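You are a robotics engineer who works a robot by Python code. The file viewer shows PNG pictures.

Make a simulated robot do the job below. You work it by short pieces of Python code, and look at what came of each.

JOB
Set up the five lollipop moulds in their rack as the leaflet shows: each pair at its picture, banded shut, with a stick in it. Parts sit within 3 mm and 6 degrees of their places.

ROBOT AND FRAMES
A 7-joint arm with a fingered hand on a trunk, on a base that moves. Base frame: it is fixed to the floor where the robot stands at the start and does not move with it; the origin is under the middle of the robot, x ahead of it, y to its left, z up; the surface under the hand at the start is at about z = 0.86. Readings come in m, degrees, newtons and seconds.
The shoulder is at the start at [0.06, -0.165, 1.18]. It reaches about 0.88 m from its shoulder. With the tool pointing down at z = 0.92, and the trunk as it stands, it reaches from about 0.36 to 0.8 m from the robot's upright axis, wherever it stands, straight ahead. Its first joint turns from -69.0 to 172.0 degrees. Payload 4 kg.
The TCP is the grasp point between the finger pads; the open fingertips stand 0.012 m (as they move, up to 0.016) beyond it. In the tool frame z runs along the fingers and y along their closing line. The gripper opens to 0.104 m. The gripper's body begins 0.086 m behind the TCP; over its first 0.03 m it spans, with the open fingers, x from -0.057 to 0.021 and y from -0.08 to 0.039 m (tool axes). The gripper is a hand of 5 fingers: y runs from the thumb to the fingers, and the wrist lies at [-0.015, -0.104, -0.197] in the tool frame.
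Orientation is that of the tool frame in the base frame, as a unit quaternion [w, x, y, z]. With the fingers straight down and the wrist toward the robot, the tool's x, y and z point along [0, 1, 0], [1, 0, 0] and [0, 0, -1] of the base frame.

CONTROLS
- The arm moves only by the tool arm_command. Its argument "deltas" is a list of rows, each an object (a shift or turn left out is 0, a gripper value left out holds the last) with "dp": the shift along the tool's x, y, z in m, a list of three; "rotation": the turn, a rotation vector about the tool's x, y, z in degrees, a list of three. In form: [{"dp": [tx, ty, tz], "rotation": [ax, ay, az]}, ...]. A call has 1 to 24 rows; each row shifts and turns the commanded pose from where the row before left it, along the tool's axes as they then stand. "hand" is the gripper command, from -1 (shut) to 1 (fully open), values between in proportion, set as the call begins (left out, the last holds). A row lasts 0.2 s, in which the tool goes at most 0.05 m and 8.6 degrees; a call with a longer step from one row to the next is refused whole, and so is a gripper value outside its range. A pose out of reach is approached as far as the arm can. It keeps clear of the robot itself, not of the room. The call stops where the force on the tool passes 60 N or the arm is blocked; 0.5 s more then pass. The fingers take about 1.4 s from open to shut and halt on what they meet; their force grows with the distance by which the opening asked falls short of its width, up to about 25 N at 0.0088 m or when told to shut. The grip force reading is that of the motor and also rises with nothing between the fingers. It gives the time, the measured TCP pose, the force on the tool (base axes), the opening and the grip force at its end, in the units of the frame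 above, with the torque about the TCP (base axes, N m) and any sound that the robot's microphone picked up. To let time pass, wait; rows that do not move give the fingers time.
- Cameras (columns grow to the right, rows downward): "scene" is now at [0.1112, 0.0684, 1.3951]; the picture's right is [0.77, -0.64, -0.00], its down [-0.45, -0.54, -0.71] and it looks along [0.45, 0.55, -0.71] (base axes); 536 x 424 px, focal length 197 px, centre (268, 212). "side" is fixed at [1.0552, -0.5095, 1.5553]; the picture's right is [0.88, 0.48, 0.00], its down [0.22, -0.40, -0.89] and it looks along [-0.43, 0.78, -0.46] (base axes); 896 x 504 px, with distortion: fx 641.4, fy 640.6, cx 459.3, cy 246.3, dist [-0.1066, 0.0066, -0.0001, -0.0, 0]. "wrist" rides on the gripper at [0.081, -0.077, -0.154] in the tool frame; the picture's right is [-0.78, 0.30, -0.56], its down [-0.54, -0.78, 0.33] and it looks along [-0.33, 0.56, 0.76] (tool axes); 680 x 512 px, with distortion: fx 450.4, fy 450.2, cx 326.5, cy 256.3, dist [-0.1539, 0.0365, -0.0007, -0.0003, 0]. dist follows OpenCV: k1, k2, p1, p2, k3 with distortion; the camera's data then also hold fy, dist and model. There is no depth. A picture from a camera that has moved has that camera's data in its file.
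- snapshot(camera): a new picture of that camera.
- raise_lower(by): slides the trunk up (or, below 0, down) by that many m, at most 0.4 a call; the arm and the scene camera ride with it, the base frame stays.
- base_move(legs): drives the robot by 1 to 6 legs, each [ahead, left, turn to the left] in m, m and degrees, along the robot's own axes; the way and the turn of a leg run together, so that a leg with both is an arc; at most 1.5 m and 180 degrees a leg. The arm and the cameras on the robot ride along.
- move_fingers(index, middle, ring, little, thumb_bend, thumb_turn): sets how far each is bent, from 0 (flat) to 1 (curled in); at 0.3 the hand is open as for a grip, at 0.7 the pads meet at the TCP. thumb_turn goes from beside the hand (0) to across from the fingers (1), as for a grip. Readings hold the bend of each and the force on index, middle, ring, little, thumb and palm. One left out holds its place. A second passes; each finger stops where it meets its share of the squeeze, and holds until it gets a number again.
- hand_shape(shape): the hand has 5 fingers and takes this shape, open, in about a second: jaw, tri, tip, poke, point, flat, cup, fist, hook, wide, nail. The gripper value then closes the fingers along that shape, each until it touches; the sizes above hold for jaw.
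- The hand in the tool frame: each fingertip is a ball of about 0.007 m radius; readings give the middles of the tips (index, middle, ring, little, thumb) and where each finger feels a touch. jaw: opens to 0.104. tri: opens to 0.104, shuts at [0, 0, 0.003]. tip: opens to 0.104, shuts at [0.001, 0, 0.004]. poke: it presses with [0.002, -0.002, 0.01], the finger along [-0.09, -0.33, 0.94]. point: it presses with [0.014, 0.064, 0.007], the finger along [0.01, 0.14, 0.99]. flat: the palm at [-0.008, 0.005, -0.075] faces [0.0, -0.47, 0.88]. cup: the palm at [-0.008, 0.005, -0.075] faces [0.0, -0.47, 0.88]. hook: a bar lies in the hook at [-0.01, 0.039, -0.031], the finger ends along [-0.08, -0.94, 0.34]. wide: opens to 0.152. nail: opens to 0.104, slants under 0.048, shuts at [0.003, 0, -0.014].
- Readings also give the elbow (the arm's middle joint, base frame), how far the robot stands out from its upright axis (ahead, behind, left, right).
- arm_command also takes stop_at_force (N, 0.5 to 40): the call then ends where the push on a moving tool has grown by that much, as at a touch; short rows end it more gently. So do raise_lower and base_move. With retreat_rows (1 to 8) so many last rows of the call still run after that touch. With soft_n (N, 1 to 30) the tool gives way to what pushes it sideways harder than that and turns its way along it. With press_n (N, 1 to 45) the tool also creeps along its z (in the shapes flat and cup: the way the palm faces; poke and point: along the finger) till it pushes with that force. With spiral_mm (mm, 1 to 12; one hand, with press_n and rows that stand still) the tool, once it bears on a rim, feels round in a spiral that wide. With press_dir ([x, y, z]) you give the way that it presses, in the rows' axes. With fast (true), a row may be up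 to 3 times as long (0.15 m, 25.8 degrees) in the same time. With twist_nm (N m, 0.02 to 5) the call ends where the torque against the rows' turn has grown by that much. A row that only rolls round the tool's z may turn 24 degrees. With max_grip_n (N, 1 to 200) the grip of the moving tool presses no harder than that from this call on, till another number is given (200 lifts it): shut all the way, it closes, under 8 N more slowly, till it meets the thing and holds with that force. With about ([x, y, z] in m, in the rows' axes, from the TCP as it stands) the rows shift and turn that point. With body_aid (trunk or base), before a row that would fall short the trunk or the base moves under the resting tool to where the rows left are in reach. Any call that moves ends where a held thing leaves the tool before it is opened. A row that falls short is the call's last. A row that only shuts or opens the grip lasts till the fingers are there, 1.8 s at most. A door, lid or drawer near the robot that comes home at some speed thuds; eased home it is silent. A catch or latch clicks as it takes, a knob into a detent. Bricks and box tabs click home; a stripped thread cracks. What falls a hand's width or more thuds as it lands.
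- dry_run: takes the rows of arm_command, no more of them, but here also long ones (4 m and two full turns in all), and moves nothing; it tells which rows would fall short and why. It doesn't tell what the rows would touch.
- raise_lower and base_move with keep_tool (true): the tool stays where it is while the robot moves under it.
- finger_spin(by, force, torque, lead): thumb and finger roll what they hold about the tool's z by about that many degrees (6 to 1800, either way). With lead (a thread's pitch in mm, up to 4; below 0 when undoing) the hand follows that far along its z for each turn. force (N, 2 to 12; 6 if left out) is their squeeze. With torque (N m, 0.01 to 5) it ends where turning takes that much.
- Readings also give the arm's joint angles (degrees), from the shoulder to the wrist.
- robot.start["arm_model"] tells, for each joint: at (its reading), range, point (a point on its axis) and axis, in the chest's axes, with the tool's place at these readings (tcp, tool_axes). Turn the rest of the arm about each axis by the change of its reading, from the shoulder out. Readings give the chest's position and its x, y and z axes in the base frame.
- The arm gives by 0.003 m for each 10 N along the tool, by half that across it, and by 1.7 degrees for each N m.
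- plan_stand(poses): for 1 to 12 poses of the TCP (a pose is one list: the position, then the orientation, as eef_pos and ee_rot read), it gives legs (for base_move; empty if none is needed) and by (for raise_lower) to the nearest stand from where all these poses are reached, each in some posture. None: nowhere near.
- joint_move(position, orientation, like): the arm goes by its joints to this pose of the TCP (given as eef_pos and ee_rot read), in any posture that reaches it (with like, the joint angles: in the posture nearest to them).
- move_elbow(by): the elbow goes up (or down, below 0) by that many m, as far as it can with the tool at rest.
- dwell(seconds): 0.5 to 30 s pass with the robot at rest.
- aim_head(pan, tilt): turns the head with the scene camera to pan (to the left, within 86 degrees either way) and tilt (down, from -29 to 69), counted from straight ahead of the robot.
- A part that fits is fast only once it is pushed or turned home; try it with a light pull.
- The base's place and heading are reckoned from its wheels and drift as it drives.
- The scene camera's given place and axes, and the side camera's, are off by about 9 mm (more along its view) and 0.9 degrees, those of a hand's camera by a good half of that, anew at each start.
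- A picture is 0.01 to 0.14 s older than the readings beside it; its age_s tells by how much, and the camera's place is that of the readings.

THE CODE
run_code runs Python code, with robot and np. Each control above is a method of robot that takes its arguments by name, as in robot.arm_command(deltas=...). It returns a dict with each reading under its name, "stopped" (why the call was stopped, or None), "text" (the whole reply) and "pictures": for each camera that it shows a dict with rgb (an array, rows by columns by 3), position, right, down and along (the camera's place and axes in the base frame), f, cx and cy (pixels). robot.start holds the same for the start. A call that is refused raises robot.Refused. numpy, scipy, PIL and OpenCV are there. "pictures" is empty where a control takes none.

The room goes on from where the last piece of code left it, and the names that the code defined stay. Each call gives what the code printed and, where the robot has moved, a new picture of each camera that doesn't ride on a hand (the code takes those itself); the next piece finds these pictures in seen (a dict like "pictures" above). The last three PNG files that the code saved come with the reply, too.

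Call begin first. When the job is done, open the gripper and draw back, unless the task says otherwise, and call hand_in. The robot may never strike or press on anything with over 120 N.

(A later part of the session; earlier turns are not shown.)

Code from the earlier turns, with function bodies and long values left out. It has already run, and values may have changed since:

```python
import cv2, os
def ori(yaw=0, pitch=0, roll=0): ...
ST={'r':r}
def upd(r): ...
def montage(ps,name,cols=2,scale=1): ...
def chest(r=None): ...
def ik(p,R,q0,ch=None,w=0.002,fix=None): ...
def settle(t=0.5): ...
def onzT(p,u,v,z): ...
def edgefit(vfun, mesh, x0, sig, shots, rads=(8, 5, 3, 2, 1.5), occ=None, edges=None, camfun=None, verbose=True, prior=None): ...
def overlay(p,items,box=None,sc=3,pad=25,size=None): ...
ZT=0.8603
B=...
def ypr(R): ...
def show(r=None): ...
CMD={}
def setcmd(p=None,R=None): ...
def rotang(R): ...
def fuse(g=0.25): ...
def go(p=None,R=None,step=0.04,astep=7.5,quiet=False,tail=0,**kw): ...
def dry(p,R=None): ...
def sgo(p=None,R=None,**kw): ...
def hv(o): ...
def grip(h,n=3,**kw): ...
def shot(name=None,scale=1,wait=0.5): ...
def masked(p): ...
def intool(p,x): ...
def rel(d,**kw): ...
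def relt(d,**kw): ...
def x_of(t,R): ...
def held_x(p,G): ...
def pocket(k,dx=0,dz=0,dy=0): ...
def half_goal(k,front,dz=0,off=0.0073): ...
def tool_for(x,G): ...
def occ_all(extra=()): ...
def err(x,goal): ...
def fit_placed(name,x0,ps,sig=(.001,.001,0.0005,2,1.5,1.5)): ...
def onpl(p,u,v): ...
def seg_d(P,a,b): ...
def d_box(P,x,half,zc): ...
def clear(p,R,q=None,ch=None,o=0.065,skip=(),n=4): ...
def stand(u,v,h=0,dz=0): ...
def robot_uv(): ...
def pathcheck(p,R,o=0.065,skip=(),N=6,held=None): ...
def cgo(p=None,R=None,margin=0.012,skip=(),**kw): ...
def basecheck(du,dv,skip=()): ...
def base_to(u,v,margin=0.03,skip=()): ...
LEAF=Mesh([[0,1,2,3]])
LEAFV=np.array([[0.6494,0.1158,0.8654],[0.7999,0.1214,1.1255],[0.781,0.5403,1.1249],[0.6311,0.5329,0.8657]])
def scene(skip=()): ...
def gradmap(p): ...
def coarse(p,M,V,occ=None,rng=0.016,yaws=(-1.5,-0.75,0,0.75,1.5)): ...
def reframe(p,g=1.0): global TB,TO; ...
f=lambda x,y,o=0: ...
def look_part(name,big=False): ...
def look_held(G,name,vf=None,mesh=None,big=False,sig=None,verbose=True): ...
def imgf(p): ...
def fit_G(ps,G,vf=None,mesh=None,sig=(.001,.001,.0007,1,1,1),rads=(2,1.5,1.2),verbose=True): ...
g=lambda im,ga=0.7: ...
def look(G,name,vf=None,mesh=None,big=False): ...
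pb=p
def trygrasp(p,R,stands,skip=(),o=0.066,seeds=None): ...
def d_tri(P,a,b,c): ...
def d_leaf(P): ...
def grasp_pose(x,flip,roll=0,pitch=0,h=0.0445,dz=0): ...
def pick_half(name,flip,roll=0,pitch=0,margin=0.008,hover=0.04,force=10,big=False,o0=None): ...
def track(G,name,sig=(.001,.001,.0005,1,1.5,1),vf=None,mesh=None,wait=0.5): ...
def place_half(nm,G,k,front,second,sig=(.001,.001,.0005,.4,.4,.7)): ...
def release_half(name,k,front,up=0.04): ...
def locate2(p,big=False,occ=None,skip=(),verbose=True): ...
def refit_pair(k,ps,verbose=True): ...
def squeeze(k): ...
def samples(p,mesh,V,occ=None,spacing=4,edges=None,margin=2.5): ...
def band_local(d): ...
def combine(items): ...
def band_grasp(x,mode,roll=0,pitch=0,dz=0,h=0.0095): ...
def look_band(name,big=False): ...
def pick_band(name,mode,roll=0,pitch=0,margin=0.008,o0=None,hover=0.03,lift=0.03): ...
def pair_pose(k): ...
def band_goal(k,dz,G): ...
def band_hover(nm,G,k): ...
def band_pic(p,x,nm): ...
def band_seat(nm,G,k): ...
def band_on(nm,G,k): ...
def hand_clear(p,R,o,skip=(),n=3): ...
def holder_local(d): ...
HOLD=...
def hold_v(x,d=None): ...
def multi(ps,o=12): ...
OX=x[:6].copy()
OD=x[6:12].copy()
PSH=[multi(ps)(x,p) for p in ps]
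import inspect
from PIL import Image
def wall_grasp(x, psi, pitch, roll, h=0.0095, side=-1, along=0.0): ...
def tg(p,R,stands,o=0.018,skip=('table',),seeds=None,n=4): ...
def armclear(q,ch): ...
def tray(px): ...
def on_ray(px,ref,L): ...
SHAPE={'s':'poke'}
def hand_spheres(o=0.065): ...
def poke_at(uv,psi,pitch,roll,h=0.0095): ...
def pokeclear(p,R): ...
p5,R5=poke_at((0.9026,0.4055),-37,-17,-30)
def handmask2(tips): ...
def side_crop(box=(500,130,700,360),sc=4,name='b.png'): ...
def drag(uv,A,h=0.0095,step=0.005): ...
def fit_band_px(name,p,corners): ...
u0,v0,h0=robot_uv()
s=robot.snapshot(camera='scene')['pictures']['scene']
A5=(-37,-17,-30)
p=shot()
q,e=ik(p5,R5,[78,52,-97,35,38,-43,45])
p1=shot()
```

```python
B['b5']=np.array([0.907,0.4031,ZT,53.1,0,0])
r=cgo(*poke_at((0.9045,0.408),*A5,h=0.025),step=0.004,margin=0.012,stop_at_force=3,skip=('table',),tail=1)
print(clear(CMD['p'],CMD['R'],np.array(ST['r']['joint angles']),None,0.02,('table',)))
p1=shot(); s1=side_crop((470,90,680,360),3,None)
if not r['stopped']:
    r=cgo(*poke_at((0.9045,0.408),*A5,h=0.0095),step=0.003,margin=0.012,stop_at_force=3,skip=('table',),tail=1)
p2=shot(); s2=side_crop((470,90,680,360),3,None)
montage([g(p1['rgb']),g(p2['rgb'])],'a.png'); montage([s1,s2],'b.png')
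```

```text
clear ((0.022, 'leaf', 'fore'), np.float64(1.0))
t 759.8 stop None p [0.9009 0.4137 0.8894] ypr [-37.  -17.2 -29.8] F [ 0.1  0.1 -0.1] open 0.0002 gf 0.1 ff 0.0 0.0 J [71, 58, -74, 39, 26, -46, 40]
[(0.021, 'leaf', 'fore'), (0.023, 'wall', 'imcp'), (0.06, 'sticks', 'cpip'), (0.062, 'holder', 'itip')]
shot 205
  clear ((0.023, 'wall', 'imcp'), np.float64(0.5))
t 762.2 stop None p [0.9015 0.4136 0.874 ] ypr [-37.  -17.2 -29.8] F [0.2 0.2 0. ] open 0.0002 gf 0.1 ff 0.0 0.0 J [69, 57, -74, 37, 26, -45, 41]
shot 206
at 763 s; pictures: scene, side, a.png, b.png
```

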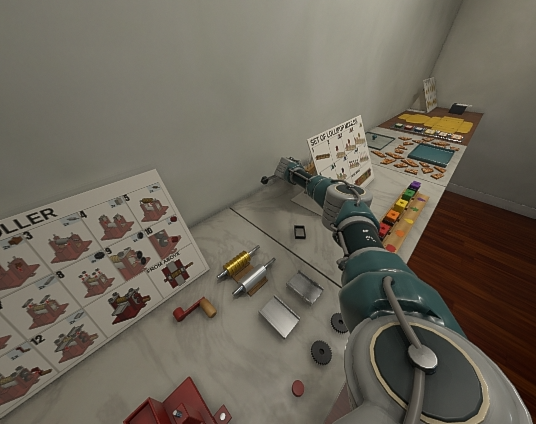

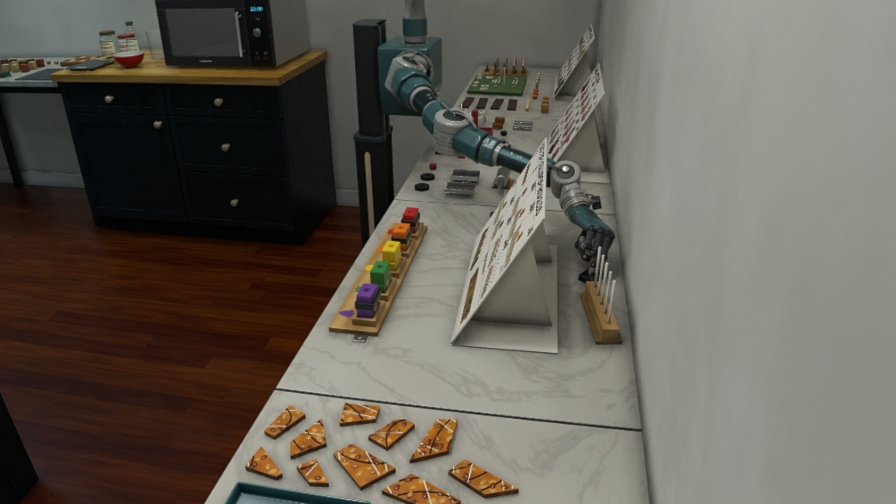

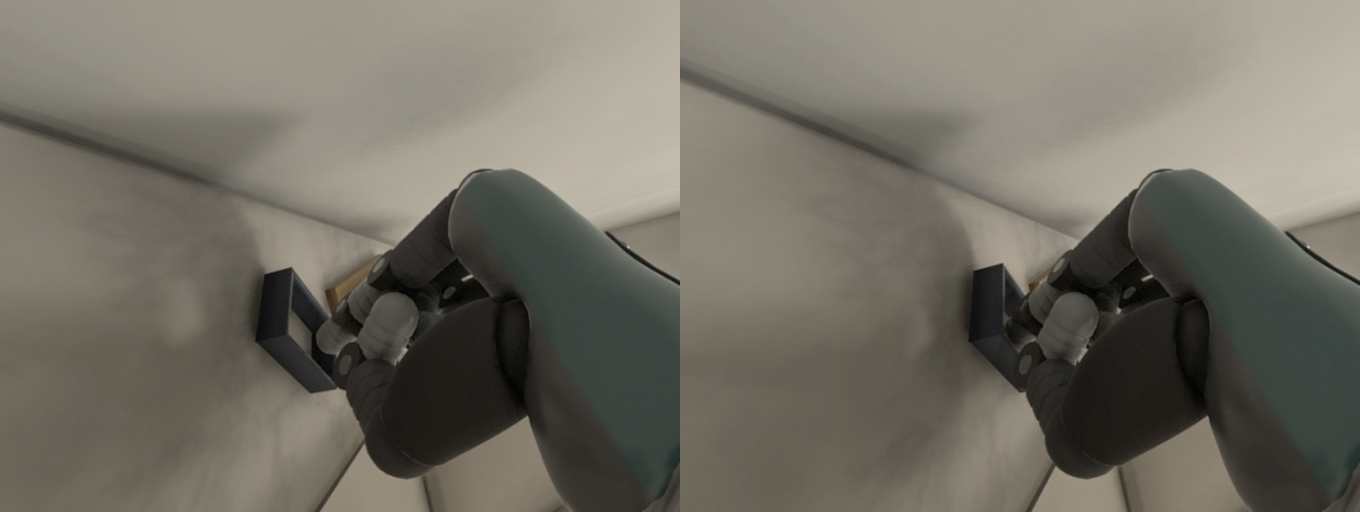

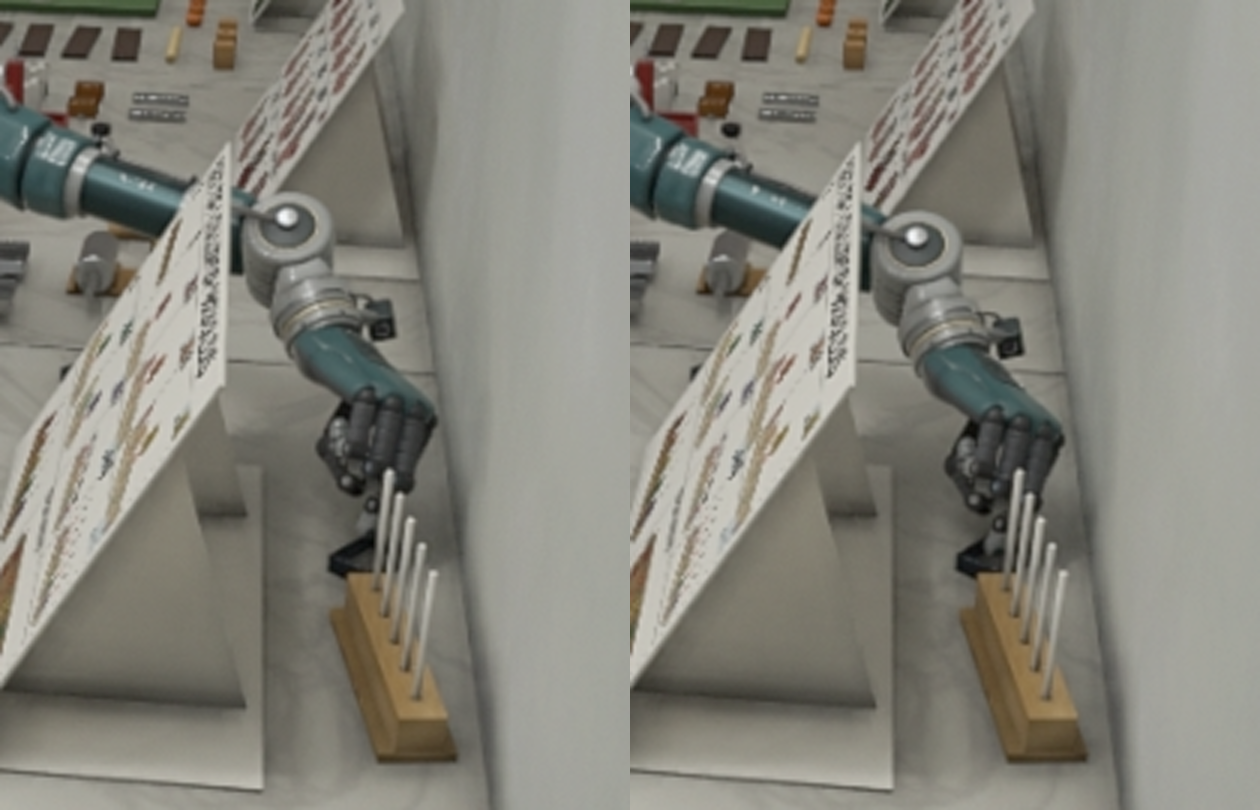

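```python
drag((0.90,0.47),A5)
p1=shot()
drag((0.887,0.58),(-32,-15,-24))
p2=shot()
montage([g(p1['rgb']),g(p2['rgb'])],'a.png'); _=side_crop((470,90,680,360),3)
```

```text
clear ((0.024, 'wall', 'imcp'), np.float64(0.33))
t 766.4 stop None p [0.8971 0.4771 0.8735] ypr [-37.  -17.2 -29.8] F [-0.   0.2 -0.2] open 0.0002 gf 0.1 ff 0.2 0.1 J [69, 62, -78, 58, 23, -58, 52]
shot 207
  clear ((0.031, 'wall', 'iprox'), np.float64(0.25))
t 771.8 stop None p [0.8829 0.5851 0.8748] ypr [-31.4 -15.1 -24.4] F [-0.3  0.9 -0.3] open 0.0002 gf 0.1 ff 0.4 0.0 J [68, 69, -79, 84, 25, -66, 59]
shot 208
at 772 s; pictures: scene, side, a.png, b.png
```

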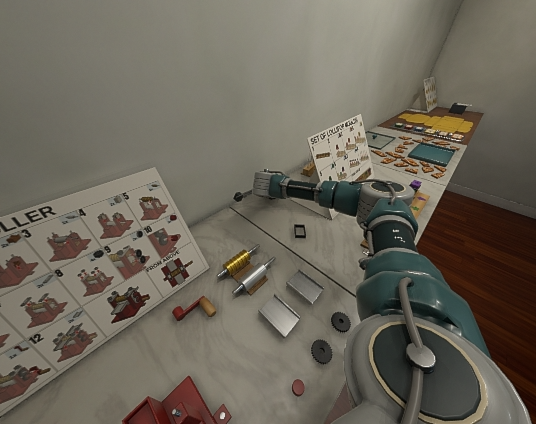

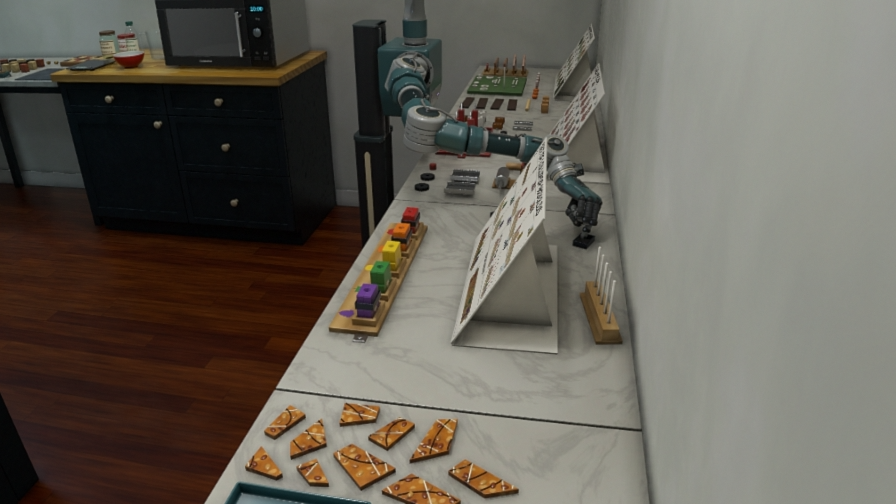

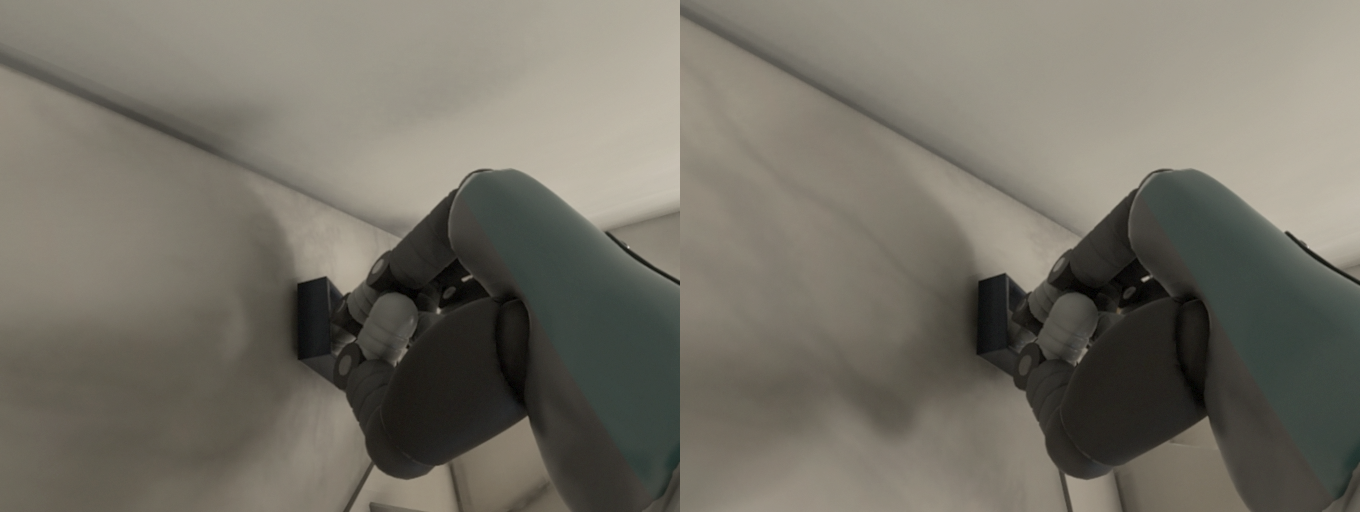

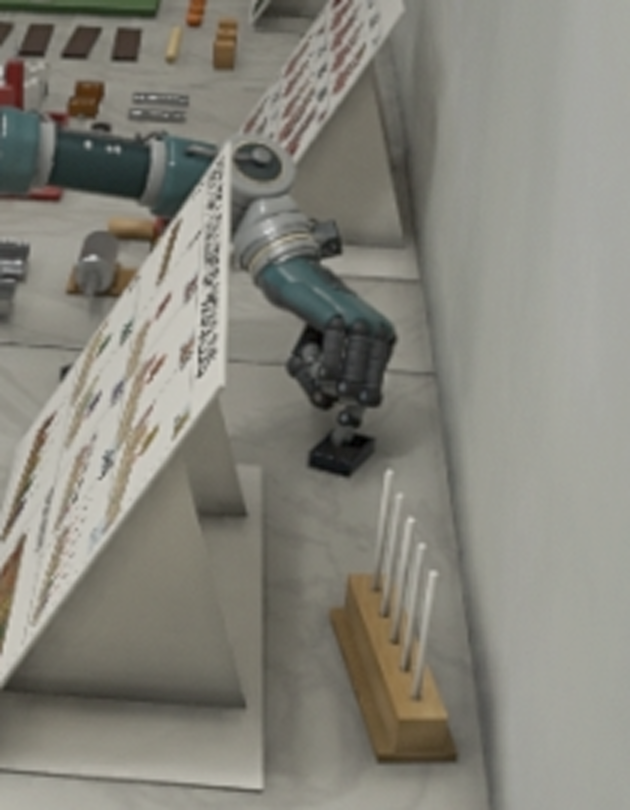

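```python
A=(-20,-10,-10)
drag((0.863,0.613),A)
drag((0.803,0.69),A)
rel([0.002,-0.003,0.0],quiet=True)
cgo(*poke_at((0.805,0.687),*A,h=0.06),step=0.008,skip=('table',))
p=shot()
B['b5']=np.array([0.812,0.672,ZT,90,0,0])
Image.fromarray(g(overlay(p,[scene()],box=(0,0,680,512),sc=1.5))).save('a.png')
```

```text
clear ((0.037, 'rollers', 'cam'), np.float64(0.5))
t 775.7 stop None p [0.8569 0.6154 0.8753] ypr [-19.6 -10.1 -10.1] F [-0.8  0.5  0.1] open 0.0002 gf 0.0 ff 0.2 0.0 J [67, 80, -77, 91, 45, -48, 46]
  clear ((0.036, 'rollers', 'cam'), np.float64(0.5))
t 780.2 stop None p [0.795  0.6902 0.8747] ypr [-19.6 -10.1 -10.1] F [-0.1  0.7  0.4] open 0.0002 gf 0.1 ff 0.3 0.0 J [63, 87, -77, 113, 36, -57, 62]
  clear ((0.055, 'rollers', 'tmcp'), np.float64(0.5))
t 782.6 stop None p [0.7984 0.6872 0.9253] ypr [-19.6 -10.1 -10.1] F [0.8 0.9 0.5] open 0.0002 gf 0.0 ff 0.0 0.1 J [67, 88, -72, 113, 43, -62, 55]
shot 209
at 783 s; pictures: scene, side, a.png
```

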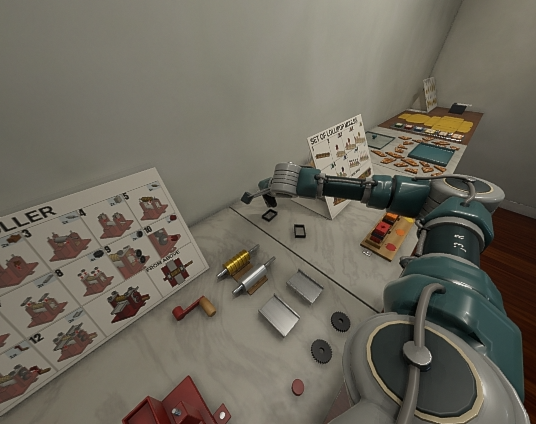

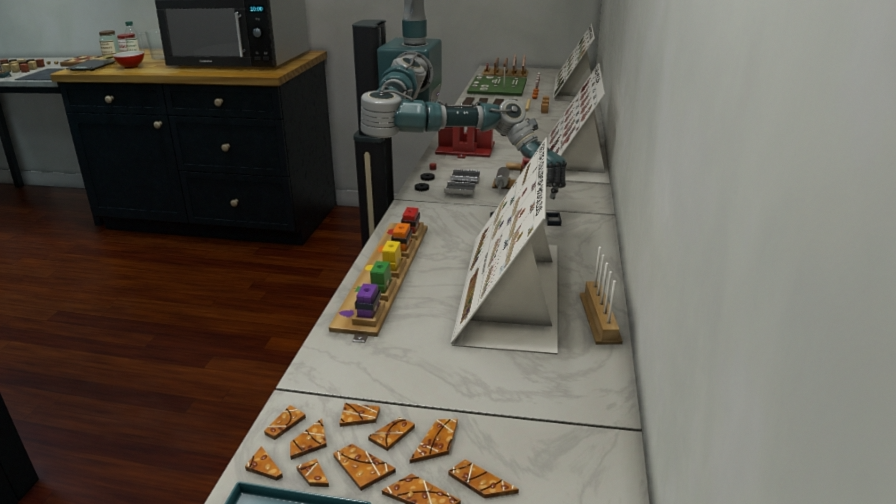

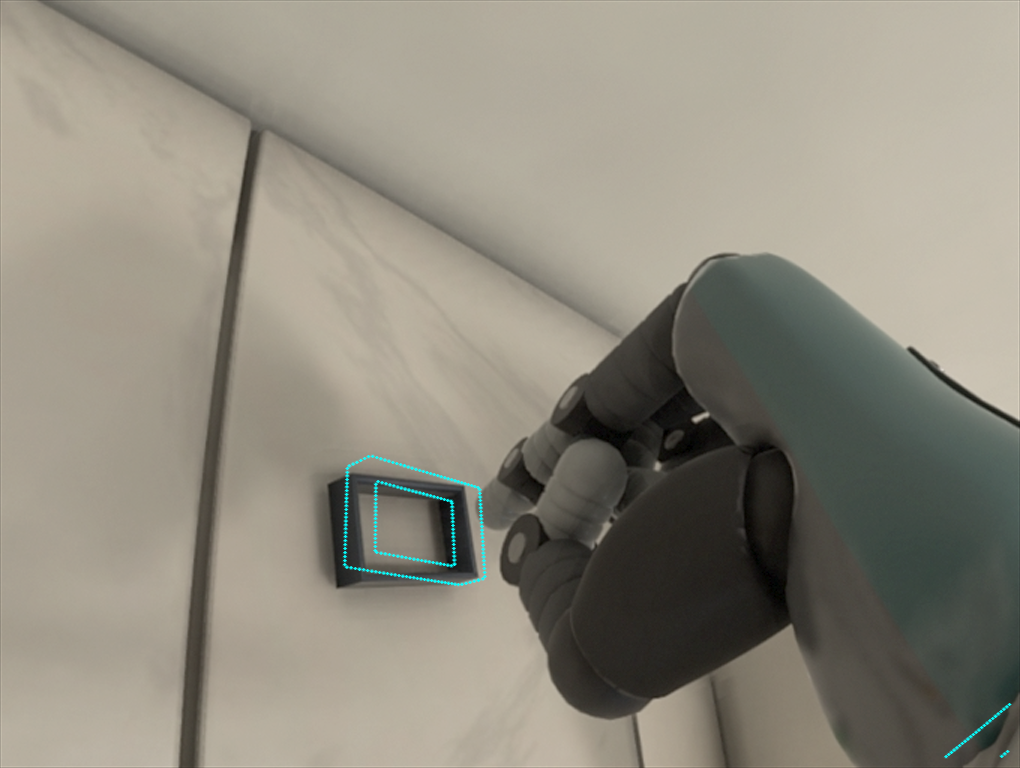

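```python
fit_band_px('b5',p,[(342/1.5,477/1.5),(465/1.5,485/1.5),(476/1.5,573/1.5),(347/1.5,569/1.5)])
p,x=look_band('b5')
cgo([0.82,0.66,0.99],ori(-30,-15,-10),step=0.03,astep=5,margin=0.02)
cgo([0.85,0.60,0.98],ori(-72,-15,5),step=0.03,astep=5,margin=0.02)
pa=shot(); locate2(pa)
cgo([0.865,0.51,0.98],ori(-78,-10,10),step=0.02,astep=5,margin=0.02,stop_at_force=4)
pb=shot(); locate2(pb)
montage([g(overlay(q,[(HOLD,hold_v(OX)),scene()],box=(0,0,680,512),sc=1.4)) for q in (pa,pb)],'a.png')
```

```text
[ 0.8084  0.6798  0.8603 97.8158  0.      0.    ] 0.057207899535702336 0.03351058892197054
shot 210
  no landmarks; tool [0.799  0.6895 0.9259]
  band b5 n 117 inl 0.98 [ 0.8078  0.6777  0.8603 98.0712] d [-0.6 -2.1]
  clear ((0.076, 'table', 'itip'), np.float64(0.33))
t 784.6 stop None p [0.819  0.6582 0.9893] ypr [-30.3 -14.8  -9.9] F [-0.1 -0.3  0. ] open 0.0002 gf 0.1 ff 0.1 0.0 J [71, 85, -66, 109, 41, -73, 58]
  clear ((0.045, 'leaf', 'cmcp'), np.float64(1.0))
t 786.8 stop None p [0.8493 0.5972 0.9798] ypr [-72.  -14.7   5.1] F [-0.6  0.2 -0.5] open 0.0002 gf 0.0 ff 0.1 0.1 J [70, 73, -64, 92, 33, -90, 87]
shot 211
  loc n 80 inl 0.98 med 0.18 d [-2.24  0.31 -0.12] [-0.   -0.01 -0.3 ] tool [0.8473 0.599  0.98  ] [-72.29 -14.7    4.98]
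Traceback (most recent call last):
  File "code108", line 6, in <module>
    cgo([0.865,0.51,0.98],ori(-78,-10,10),step=0.02,astep=5,margin=0.02,stop_at_force=4)
    ~~~^^^^^^^^^^^^^^^^^^^^^^^^^^^^^^^^^^^^^^^^^^^^^^^^^^^^^^^^^^^^^^^^^^^^^^^^^^^^^^^^^
  File "code33", line 14, in cgo
    if b[0][0]<margin: raise RuntimeError('TOO CLOSE '+str(b))
                       ^^^^^^^^^^^^^^^^^^^^^^^^^^^^^^^^^^^^^^^
RuntimeError: TOO CLOSE ((0.007, 'leaf', 'palm2'), np.float64(1.0))
at 787 s; pictures: scene, side
```

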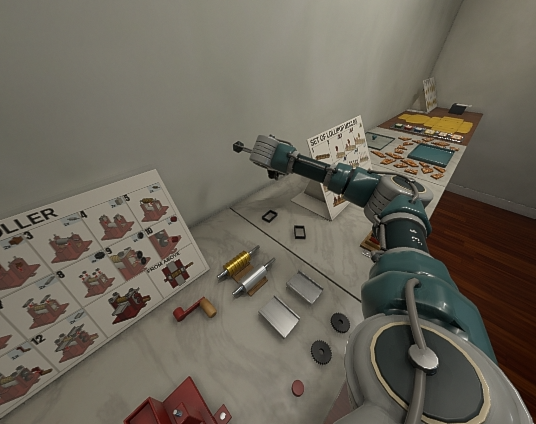

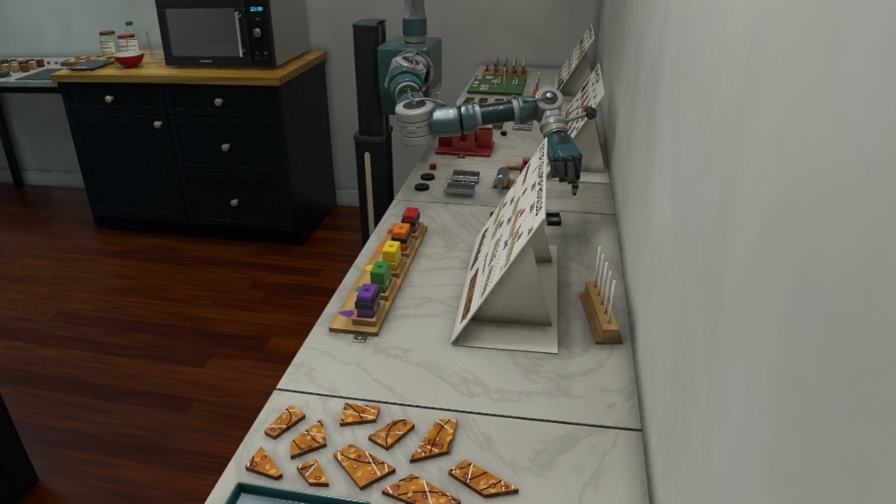

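```python
PSH=PSH[:8]+[pa]
def hfit(shots,OX,OD,sigx=(.002,.002,1.5),sigd=.003,rads=(4,3,2,1.5,1.2)):
    x0=np.r_[OX[[0,1,3]],OD]; vf=lambda x:hold_v(np.array([x[0],x[1],ZT,x[2],0,0]),x[3:])
    x,info=edgefit(vf,HOLD,x0,list(sigx)+[sigd]*6,shots,rads=rads,occ=LEAFV[LEAF.tri])
    return np.array([x[0],x[1],ZT,x[2],0,0]),x[3:],info
OD0=OD.copy(); OD0[5]=0.035
OX2,OD2,info=hfit(PSH,OX,OD0); print(OX2,OD2*1000)
montage([g(overlay(q,[(HOLD,hold_v(OX2,OD2))],sc=3.5,size=75)) for q in PSH],'a.png',cols=3)
Image.fromarray(g(overlay(pa,[],sc=1.5,box=(0,0,680,512)))).save('b.png')
```

```text
fit n 1307 / 1355 med 0.13 inl 0.91
[ 0.9179  0.2523  0.8603 10.652   0.      0.    ] [24.5866 84.427   6.8358 15.0715 84.5555 33.5826]
at 787 s; pictures: a.png, b.png
```

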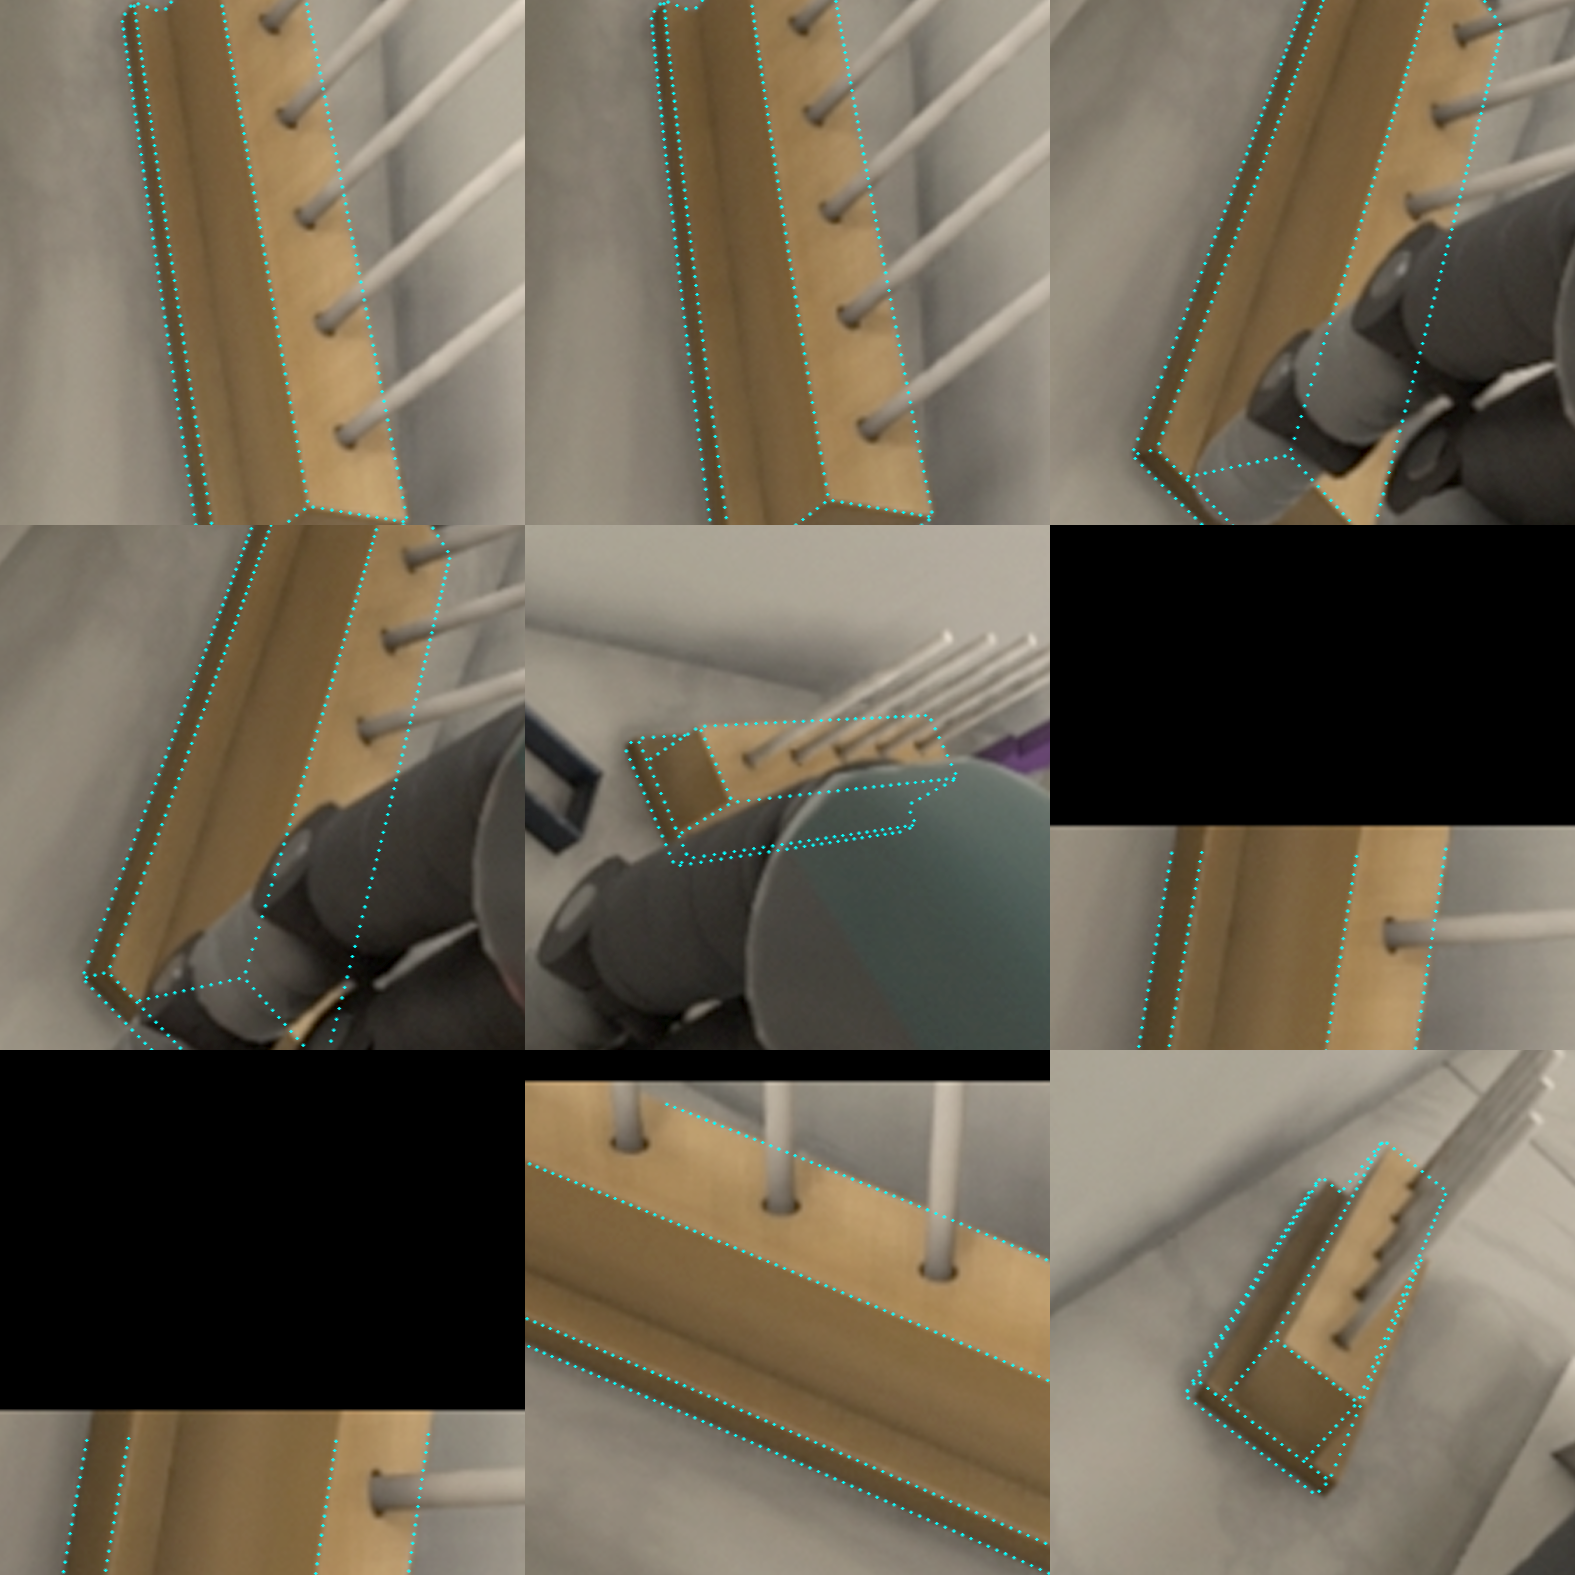

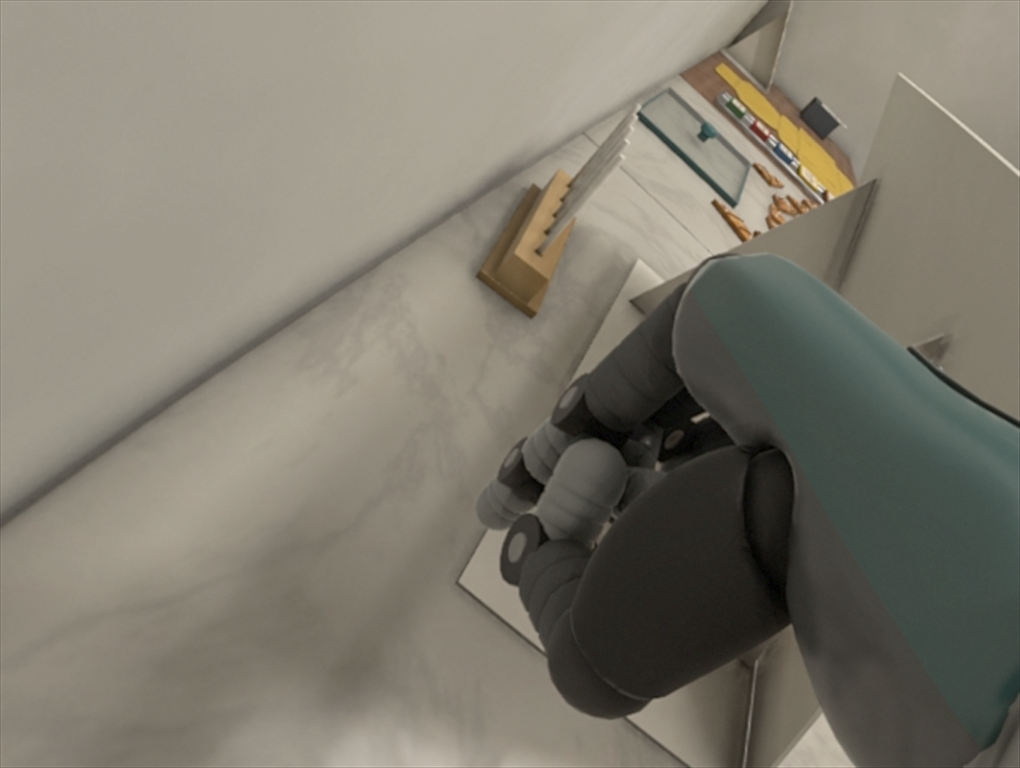

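```python
OX,OD=OX2,OD2
cgo([0.80,0.67,1.0],ori(-30,-10,-5),step=0.03,astep=6,margin=0.02)
r=upd(robot.raise_lower(by=0.045)); settle(0.3); setcmd()
cgo([0.72,0.70,1.05],ori(-10,0,0),step=0.03,astep=6,margin=0.02)
base_to(0.05,1.14)
cgo([0.50,0.90,1.05],ori(0,0,0),step=0.04,astep=6,margin=0.02)
base_to(0.05,0.84)
r=upd(robot.hand_shape(shape='tip')); SHAPE['s']='tip'; setcmd(); grip(hv(0.0513),n=2)
upd(robot.aim_head(pan=-20,tilt=45))
p=shot(); locate2(p,big=True); reframe(p); print(robot_uv())
montage([g(overlay(p,[scene()],box=(0,0,680,512),sc=1.4))],'a.png',cols=1)
for nm in ('b4','b5'):
    pp,RR=band_grasp(B[nm],-90); q,e=ik(pp,RR,ST['r']['joint angles']); print(nm,ypr(RR).round(),hand_clear(pp,RR,0.052),armclear(q,chest()),q.round(),round(e,2))
```

```text
clear ((0.047, 'leaf', 'cmcp'), np.float64(0.25))
t 789.0 stop None p [0.7991 0.6695 1.0001] ypr [-30.2  -9.7  -5. ] F [ 0.1 -0.3 -0.1] open 0.0002 gf 0.0 ff 0.0 0.1 J [69, 88, -61, 110, 51, -73, 55]
Traceback (most recent call last):
  File "code110", line 3, in <module>
    r=upd(robot.raise_lower(by=0.045)); settle(0.3); setcmd()
                                        ~~~~~~^^^^^
  File "code14", line 2, in settle
    def settle(t=0.5): return upd(robot.dwell(seconds=t))
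                                  ~~~~~~~~~~~^^^^^^^^^^^
Refused: 0.3 is not a number from 0.5 to 30
at 790 s; pictures: scene, side
```

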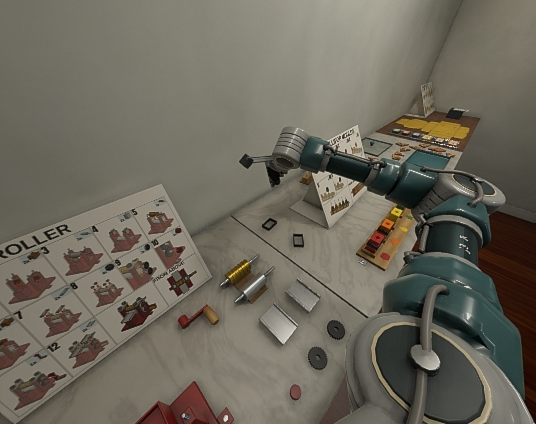

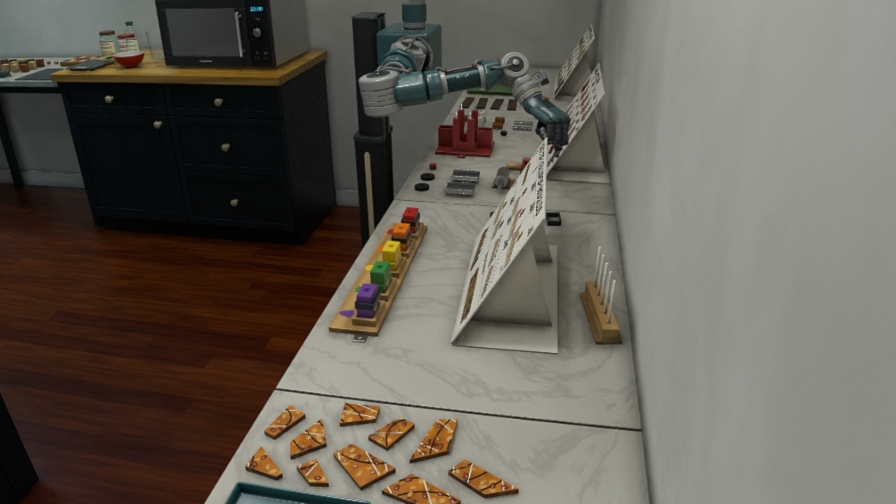

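```python
settle(0.5); setcmd()
cgo([0.72,0.70,1.05],ori(-10,0,0),step=0.03,astep=6,margin=0.02)
base_to(0.05,1.14)
cgo([0.50,0.90,1.05],ori(0,0,0),step=0.04,astep=6,margin=0.02)
base_to(0.05,0.84)
r=upd(robot.hand_shape(shape='tip')); SHAPE['s']='tip'; setcmd(); grip(hv(0.0513),n=2)
upd(robot.aim_head(pan=-20,tilt=45))
p=shot(); locate2(p,big=True); reframe(p); print(robot_uv())
montage([g(overlay(p,[scene()],box=(0,0,680,512),sc=1.4))],'a.png',cols=1)
for nm in ('b4','b5'):
    pp,RR=band_grasp(B[nm],-90); q,e=ik(pp,RR,ST['r']['joint angles']); print(nm,ypr(RR).round(),hand_clear(pp,RR,0.052),armclear(q,chest()),q.round(),round(e,2))
```

```text
clear ((0.074, 'leaf', 'cpip'), np.float64(0.33))
t 792.0 stop None p [0.7209 0.6985 1.051 ] ypr [-10.   -0.3  -0.2] F [ 0.3 -0.1 -0.6] open 0.0002 gf 0.2 ff 0.0 0.1 J [75, 101, -65, 116, 80, -65, 28]
  base clear (0.095, 'leaf', 'cpip')
t 795.0 stop None p [0.4785 0.6905 1.0508] ypr [-10.1  -0.3  -0.2] F [ 0.1 -0.1  0.1] open 0.0002 gf 0.0 ff 0.1 0.1 J [75, 101, -65, 116, 80, -65, 28]
  robot [ 0.0461  1.1405 -0.2019]
  clear ((0.103, 'redm', 'tip2'), np.float64(1.0))
t 796.8 stop None p [0.5    0.9008 1.0507] ypr [0.1 0.1 0.1] F [-0.1  0.1 -0.1] open 0.0002 gf 0.1 ff 0.1 0.0 J [76, 76, -61, 132, 68, -82, 54]
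  base clear (0.103, 'redm', 'tip2')
t 800.5 stop None p [0.5041 0.599  1.0493] ypr [0.2 0.  0. ] F [ 0.1 -0.2  0.2] open 0.0002 gf 0.0 ff 0.0 0.0 J [76, 76, -61, 132, 68, -82, 54]
  robot [ 0.0488  0.8345 -0.1019]
t 803.2 stop None p [0.5041 0.599  1.0493] ypr [0.2 0.  0. ] F [ 0.1  0.1 -0.1] open 0.051 gf 0.0 ff 0.1 0.0 J [76, 76, -61, 132, 68, -82, 54]
   tips [0.0004, 0.0328, 0.004] [0.0001, -0.0348, 0.0038]
shot 212
  loc n 586 inl 0.75 med 0.34 d [ 5.05  4.76 -0.73] [-0.07  0.06 -0.54] tool [0.5096 0.6055 1.0501] [-0.4   0.11 -0.03]
(np.float64(0.056160340663807665), np.float64(0.8434510382259154), np.float64(-0.6403109472658066))
b4 [43.  0.  0.] [(0.039, 'table', 'ipip'), (0.052, 'leaf', 'palm2'), (0.088, 'rollers', 'ipip')] (0.127, 'leaf') [ 61.  48. -65.  84.  80. -54. -15.] 0.0
b5 [8. 0. 0.] [(0.039, 'table', 'ipip'), (0.053, 'leaf', 'wrist'), (0.077, 'rollers', 'cam')] (0.08, 'leaf') [ 71.  28. -73.  55.  59. -52.  21.] 0.0
at 805 s; pictures: scene, side, a.png
```

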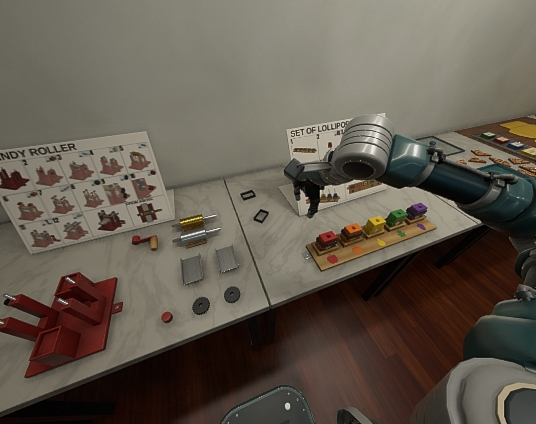

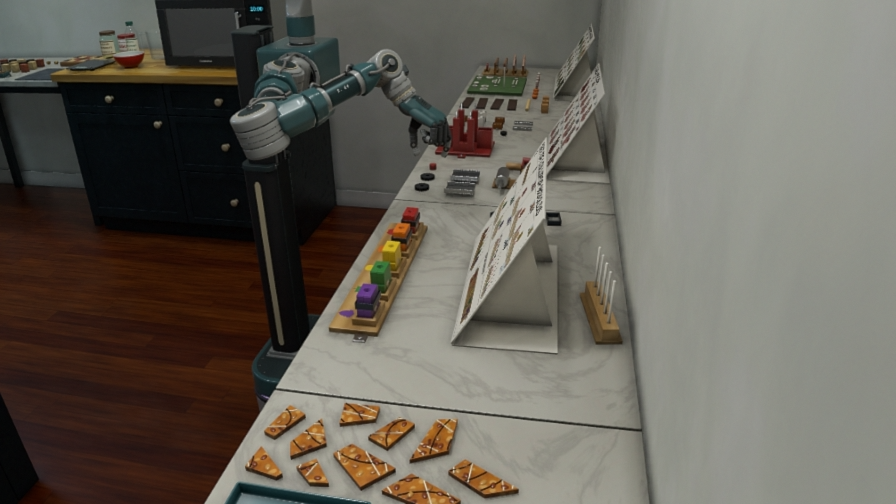

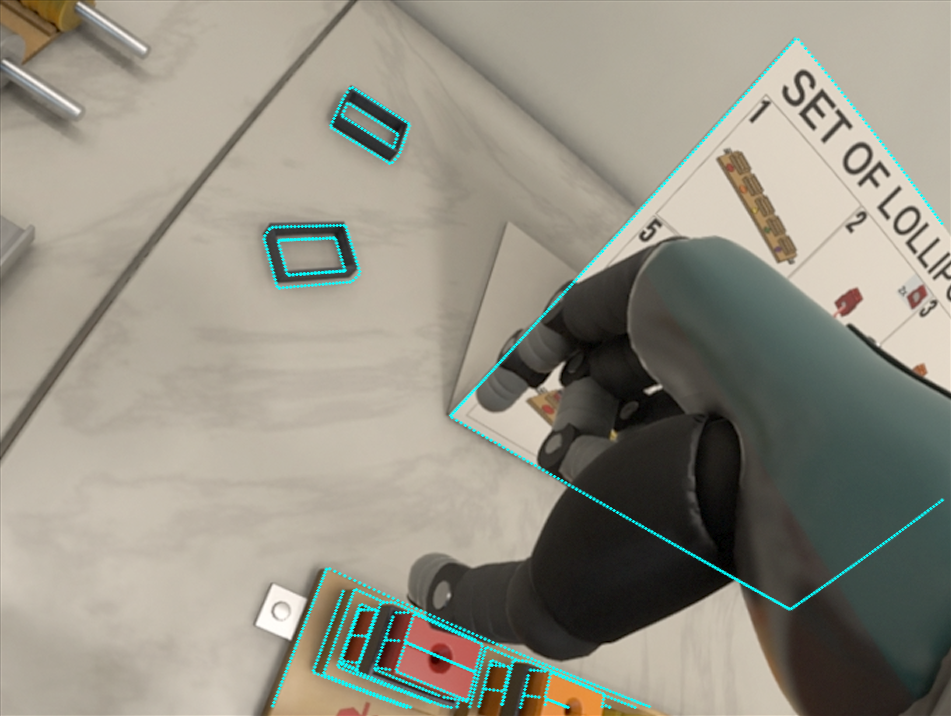

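```python
nm='b4'
cgo(*band_grasp(B[nm],-90,dz=0.10),step=0.04,margin=0.02)
G=pick_band(nm,-90)
```

```text
clear ((0.075, 'leaf', 'cdip'), np.float64(0.86))
t 807.3 stop None p [0.6784 0.6624 0.9738] ypr [42.7 -0.3 -0.2] F [-0.5 -0.1 -1.1] open 0.0507 gf 0.1 ff 0.1 0.0 J [72, 51, -65, 89, 84, -63, -10]
  clear ((0.03, 'table', 'itip'), np.float64(1.0))
t 808.5 stop None p [0.6776 0.6624 0.9034] ypr [42.7 -0.3 -0.2] F [-0.7  0.6 -0.4] open 0.0507 gf 0.1 ff 0.0 0.0 J [65, 50, -66, 87, 81, -56, -12]
shot 213
  no landmarks; tool [0.678  0.6627 0.9032]
  band b4 n 142 inl 0.75 [  0.6775   0.6631   0.8603 132.7316] d [ 1.6 -0.3]
  clear ((0.051, 'leaf', 'palm2'), np.float64(1.0))
t 811.0 stop None p [0.6787 0.663  0.8763] ypr [42.7 -0.3 -0.2] F [-0.1  1.2  0.1] open 0.0507 gf 0.0 ff 0.0 0.0 J [62, 49, -67, 85, 80, -54, -14]
shot 214
  no landmarks; tool [0.6786 0.6623 0.8764]
  band b4 n 140 inl 0.85 [  0.6778   0.6628   0.8603 132.4354] d [ 0.2 -0.2]
  residual [-0.26  0.83 -3.57]
t 813.5 stop None p [0.6778 0.6631 0.8722] ypr [42.2  0.6  0.4] F [ 0.1  0.3 -0. ] open 0.0422 gf 0.1 ff 0.1 0.0 J [64, 49, -69, 85, 81, -53, -12]
   tips [0.0002, 0.0282, 0.0043] [-0.0002, -0.0295, 0.0036]
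t 815.2 stop None p [0.6777 0.6631 0.872 ] ypr [42.2  0.6  0.4] F [ 0.1 -0.   0.2] open 0.032 gf 7.9 ff 7.8 7.7 J [64, 49, -69, 85, 81, -53, -12]
   tips [0.0004, 0.0214, 0.0039] [0.0, -0.0229, 0.0032]
shot 215
  G fit n 98 inl 1.00 G [-1.14  0.47 12.19] d [-1.34  1.07 -0.31] [-0.88 -0.73  0.01]
at 817 s; pictures: scene, side, a.png
```

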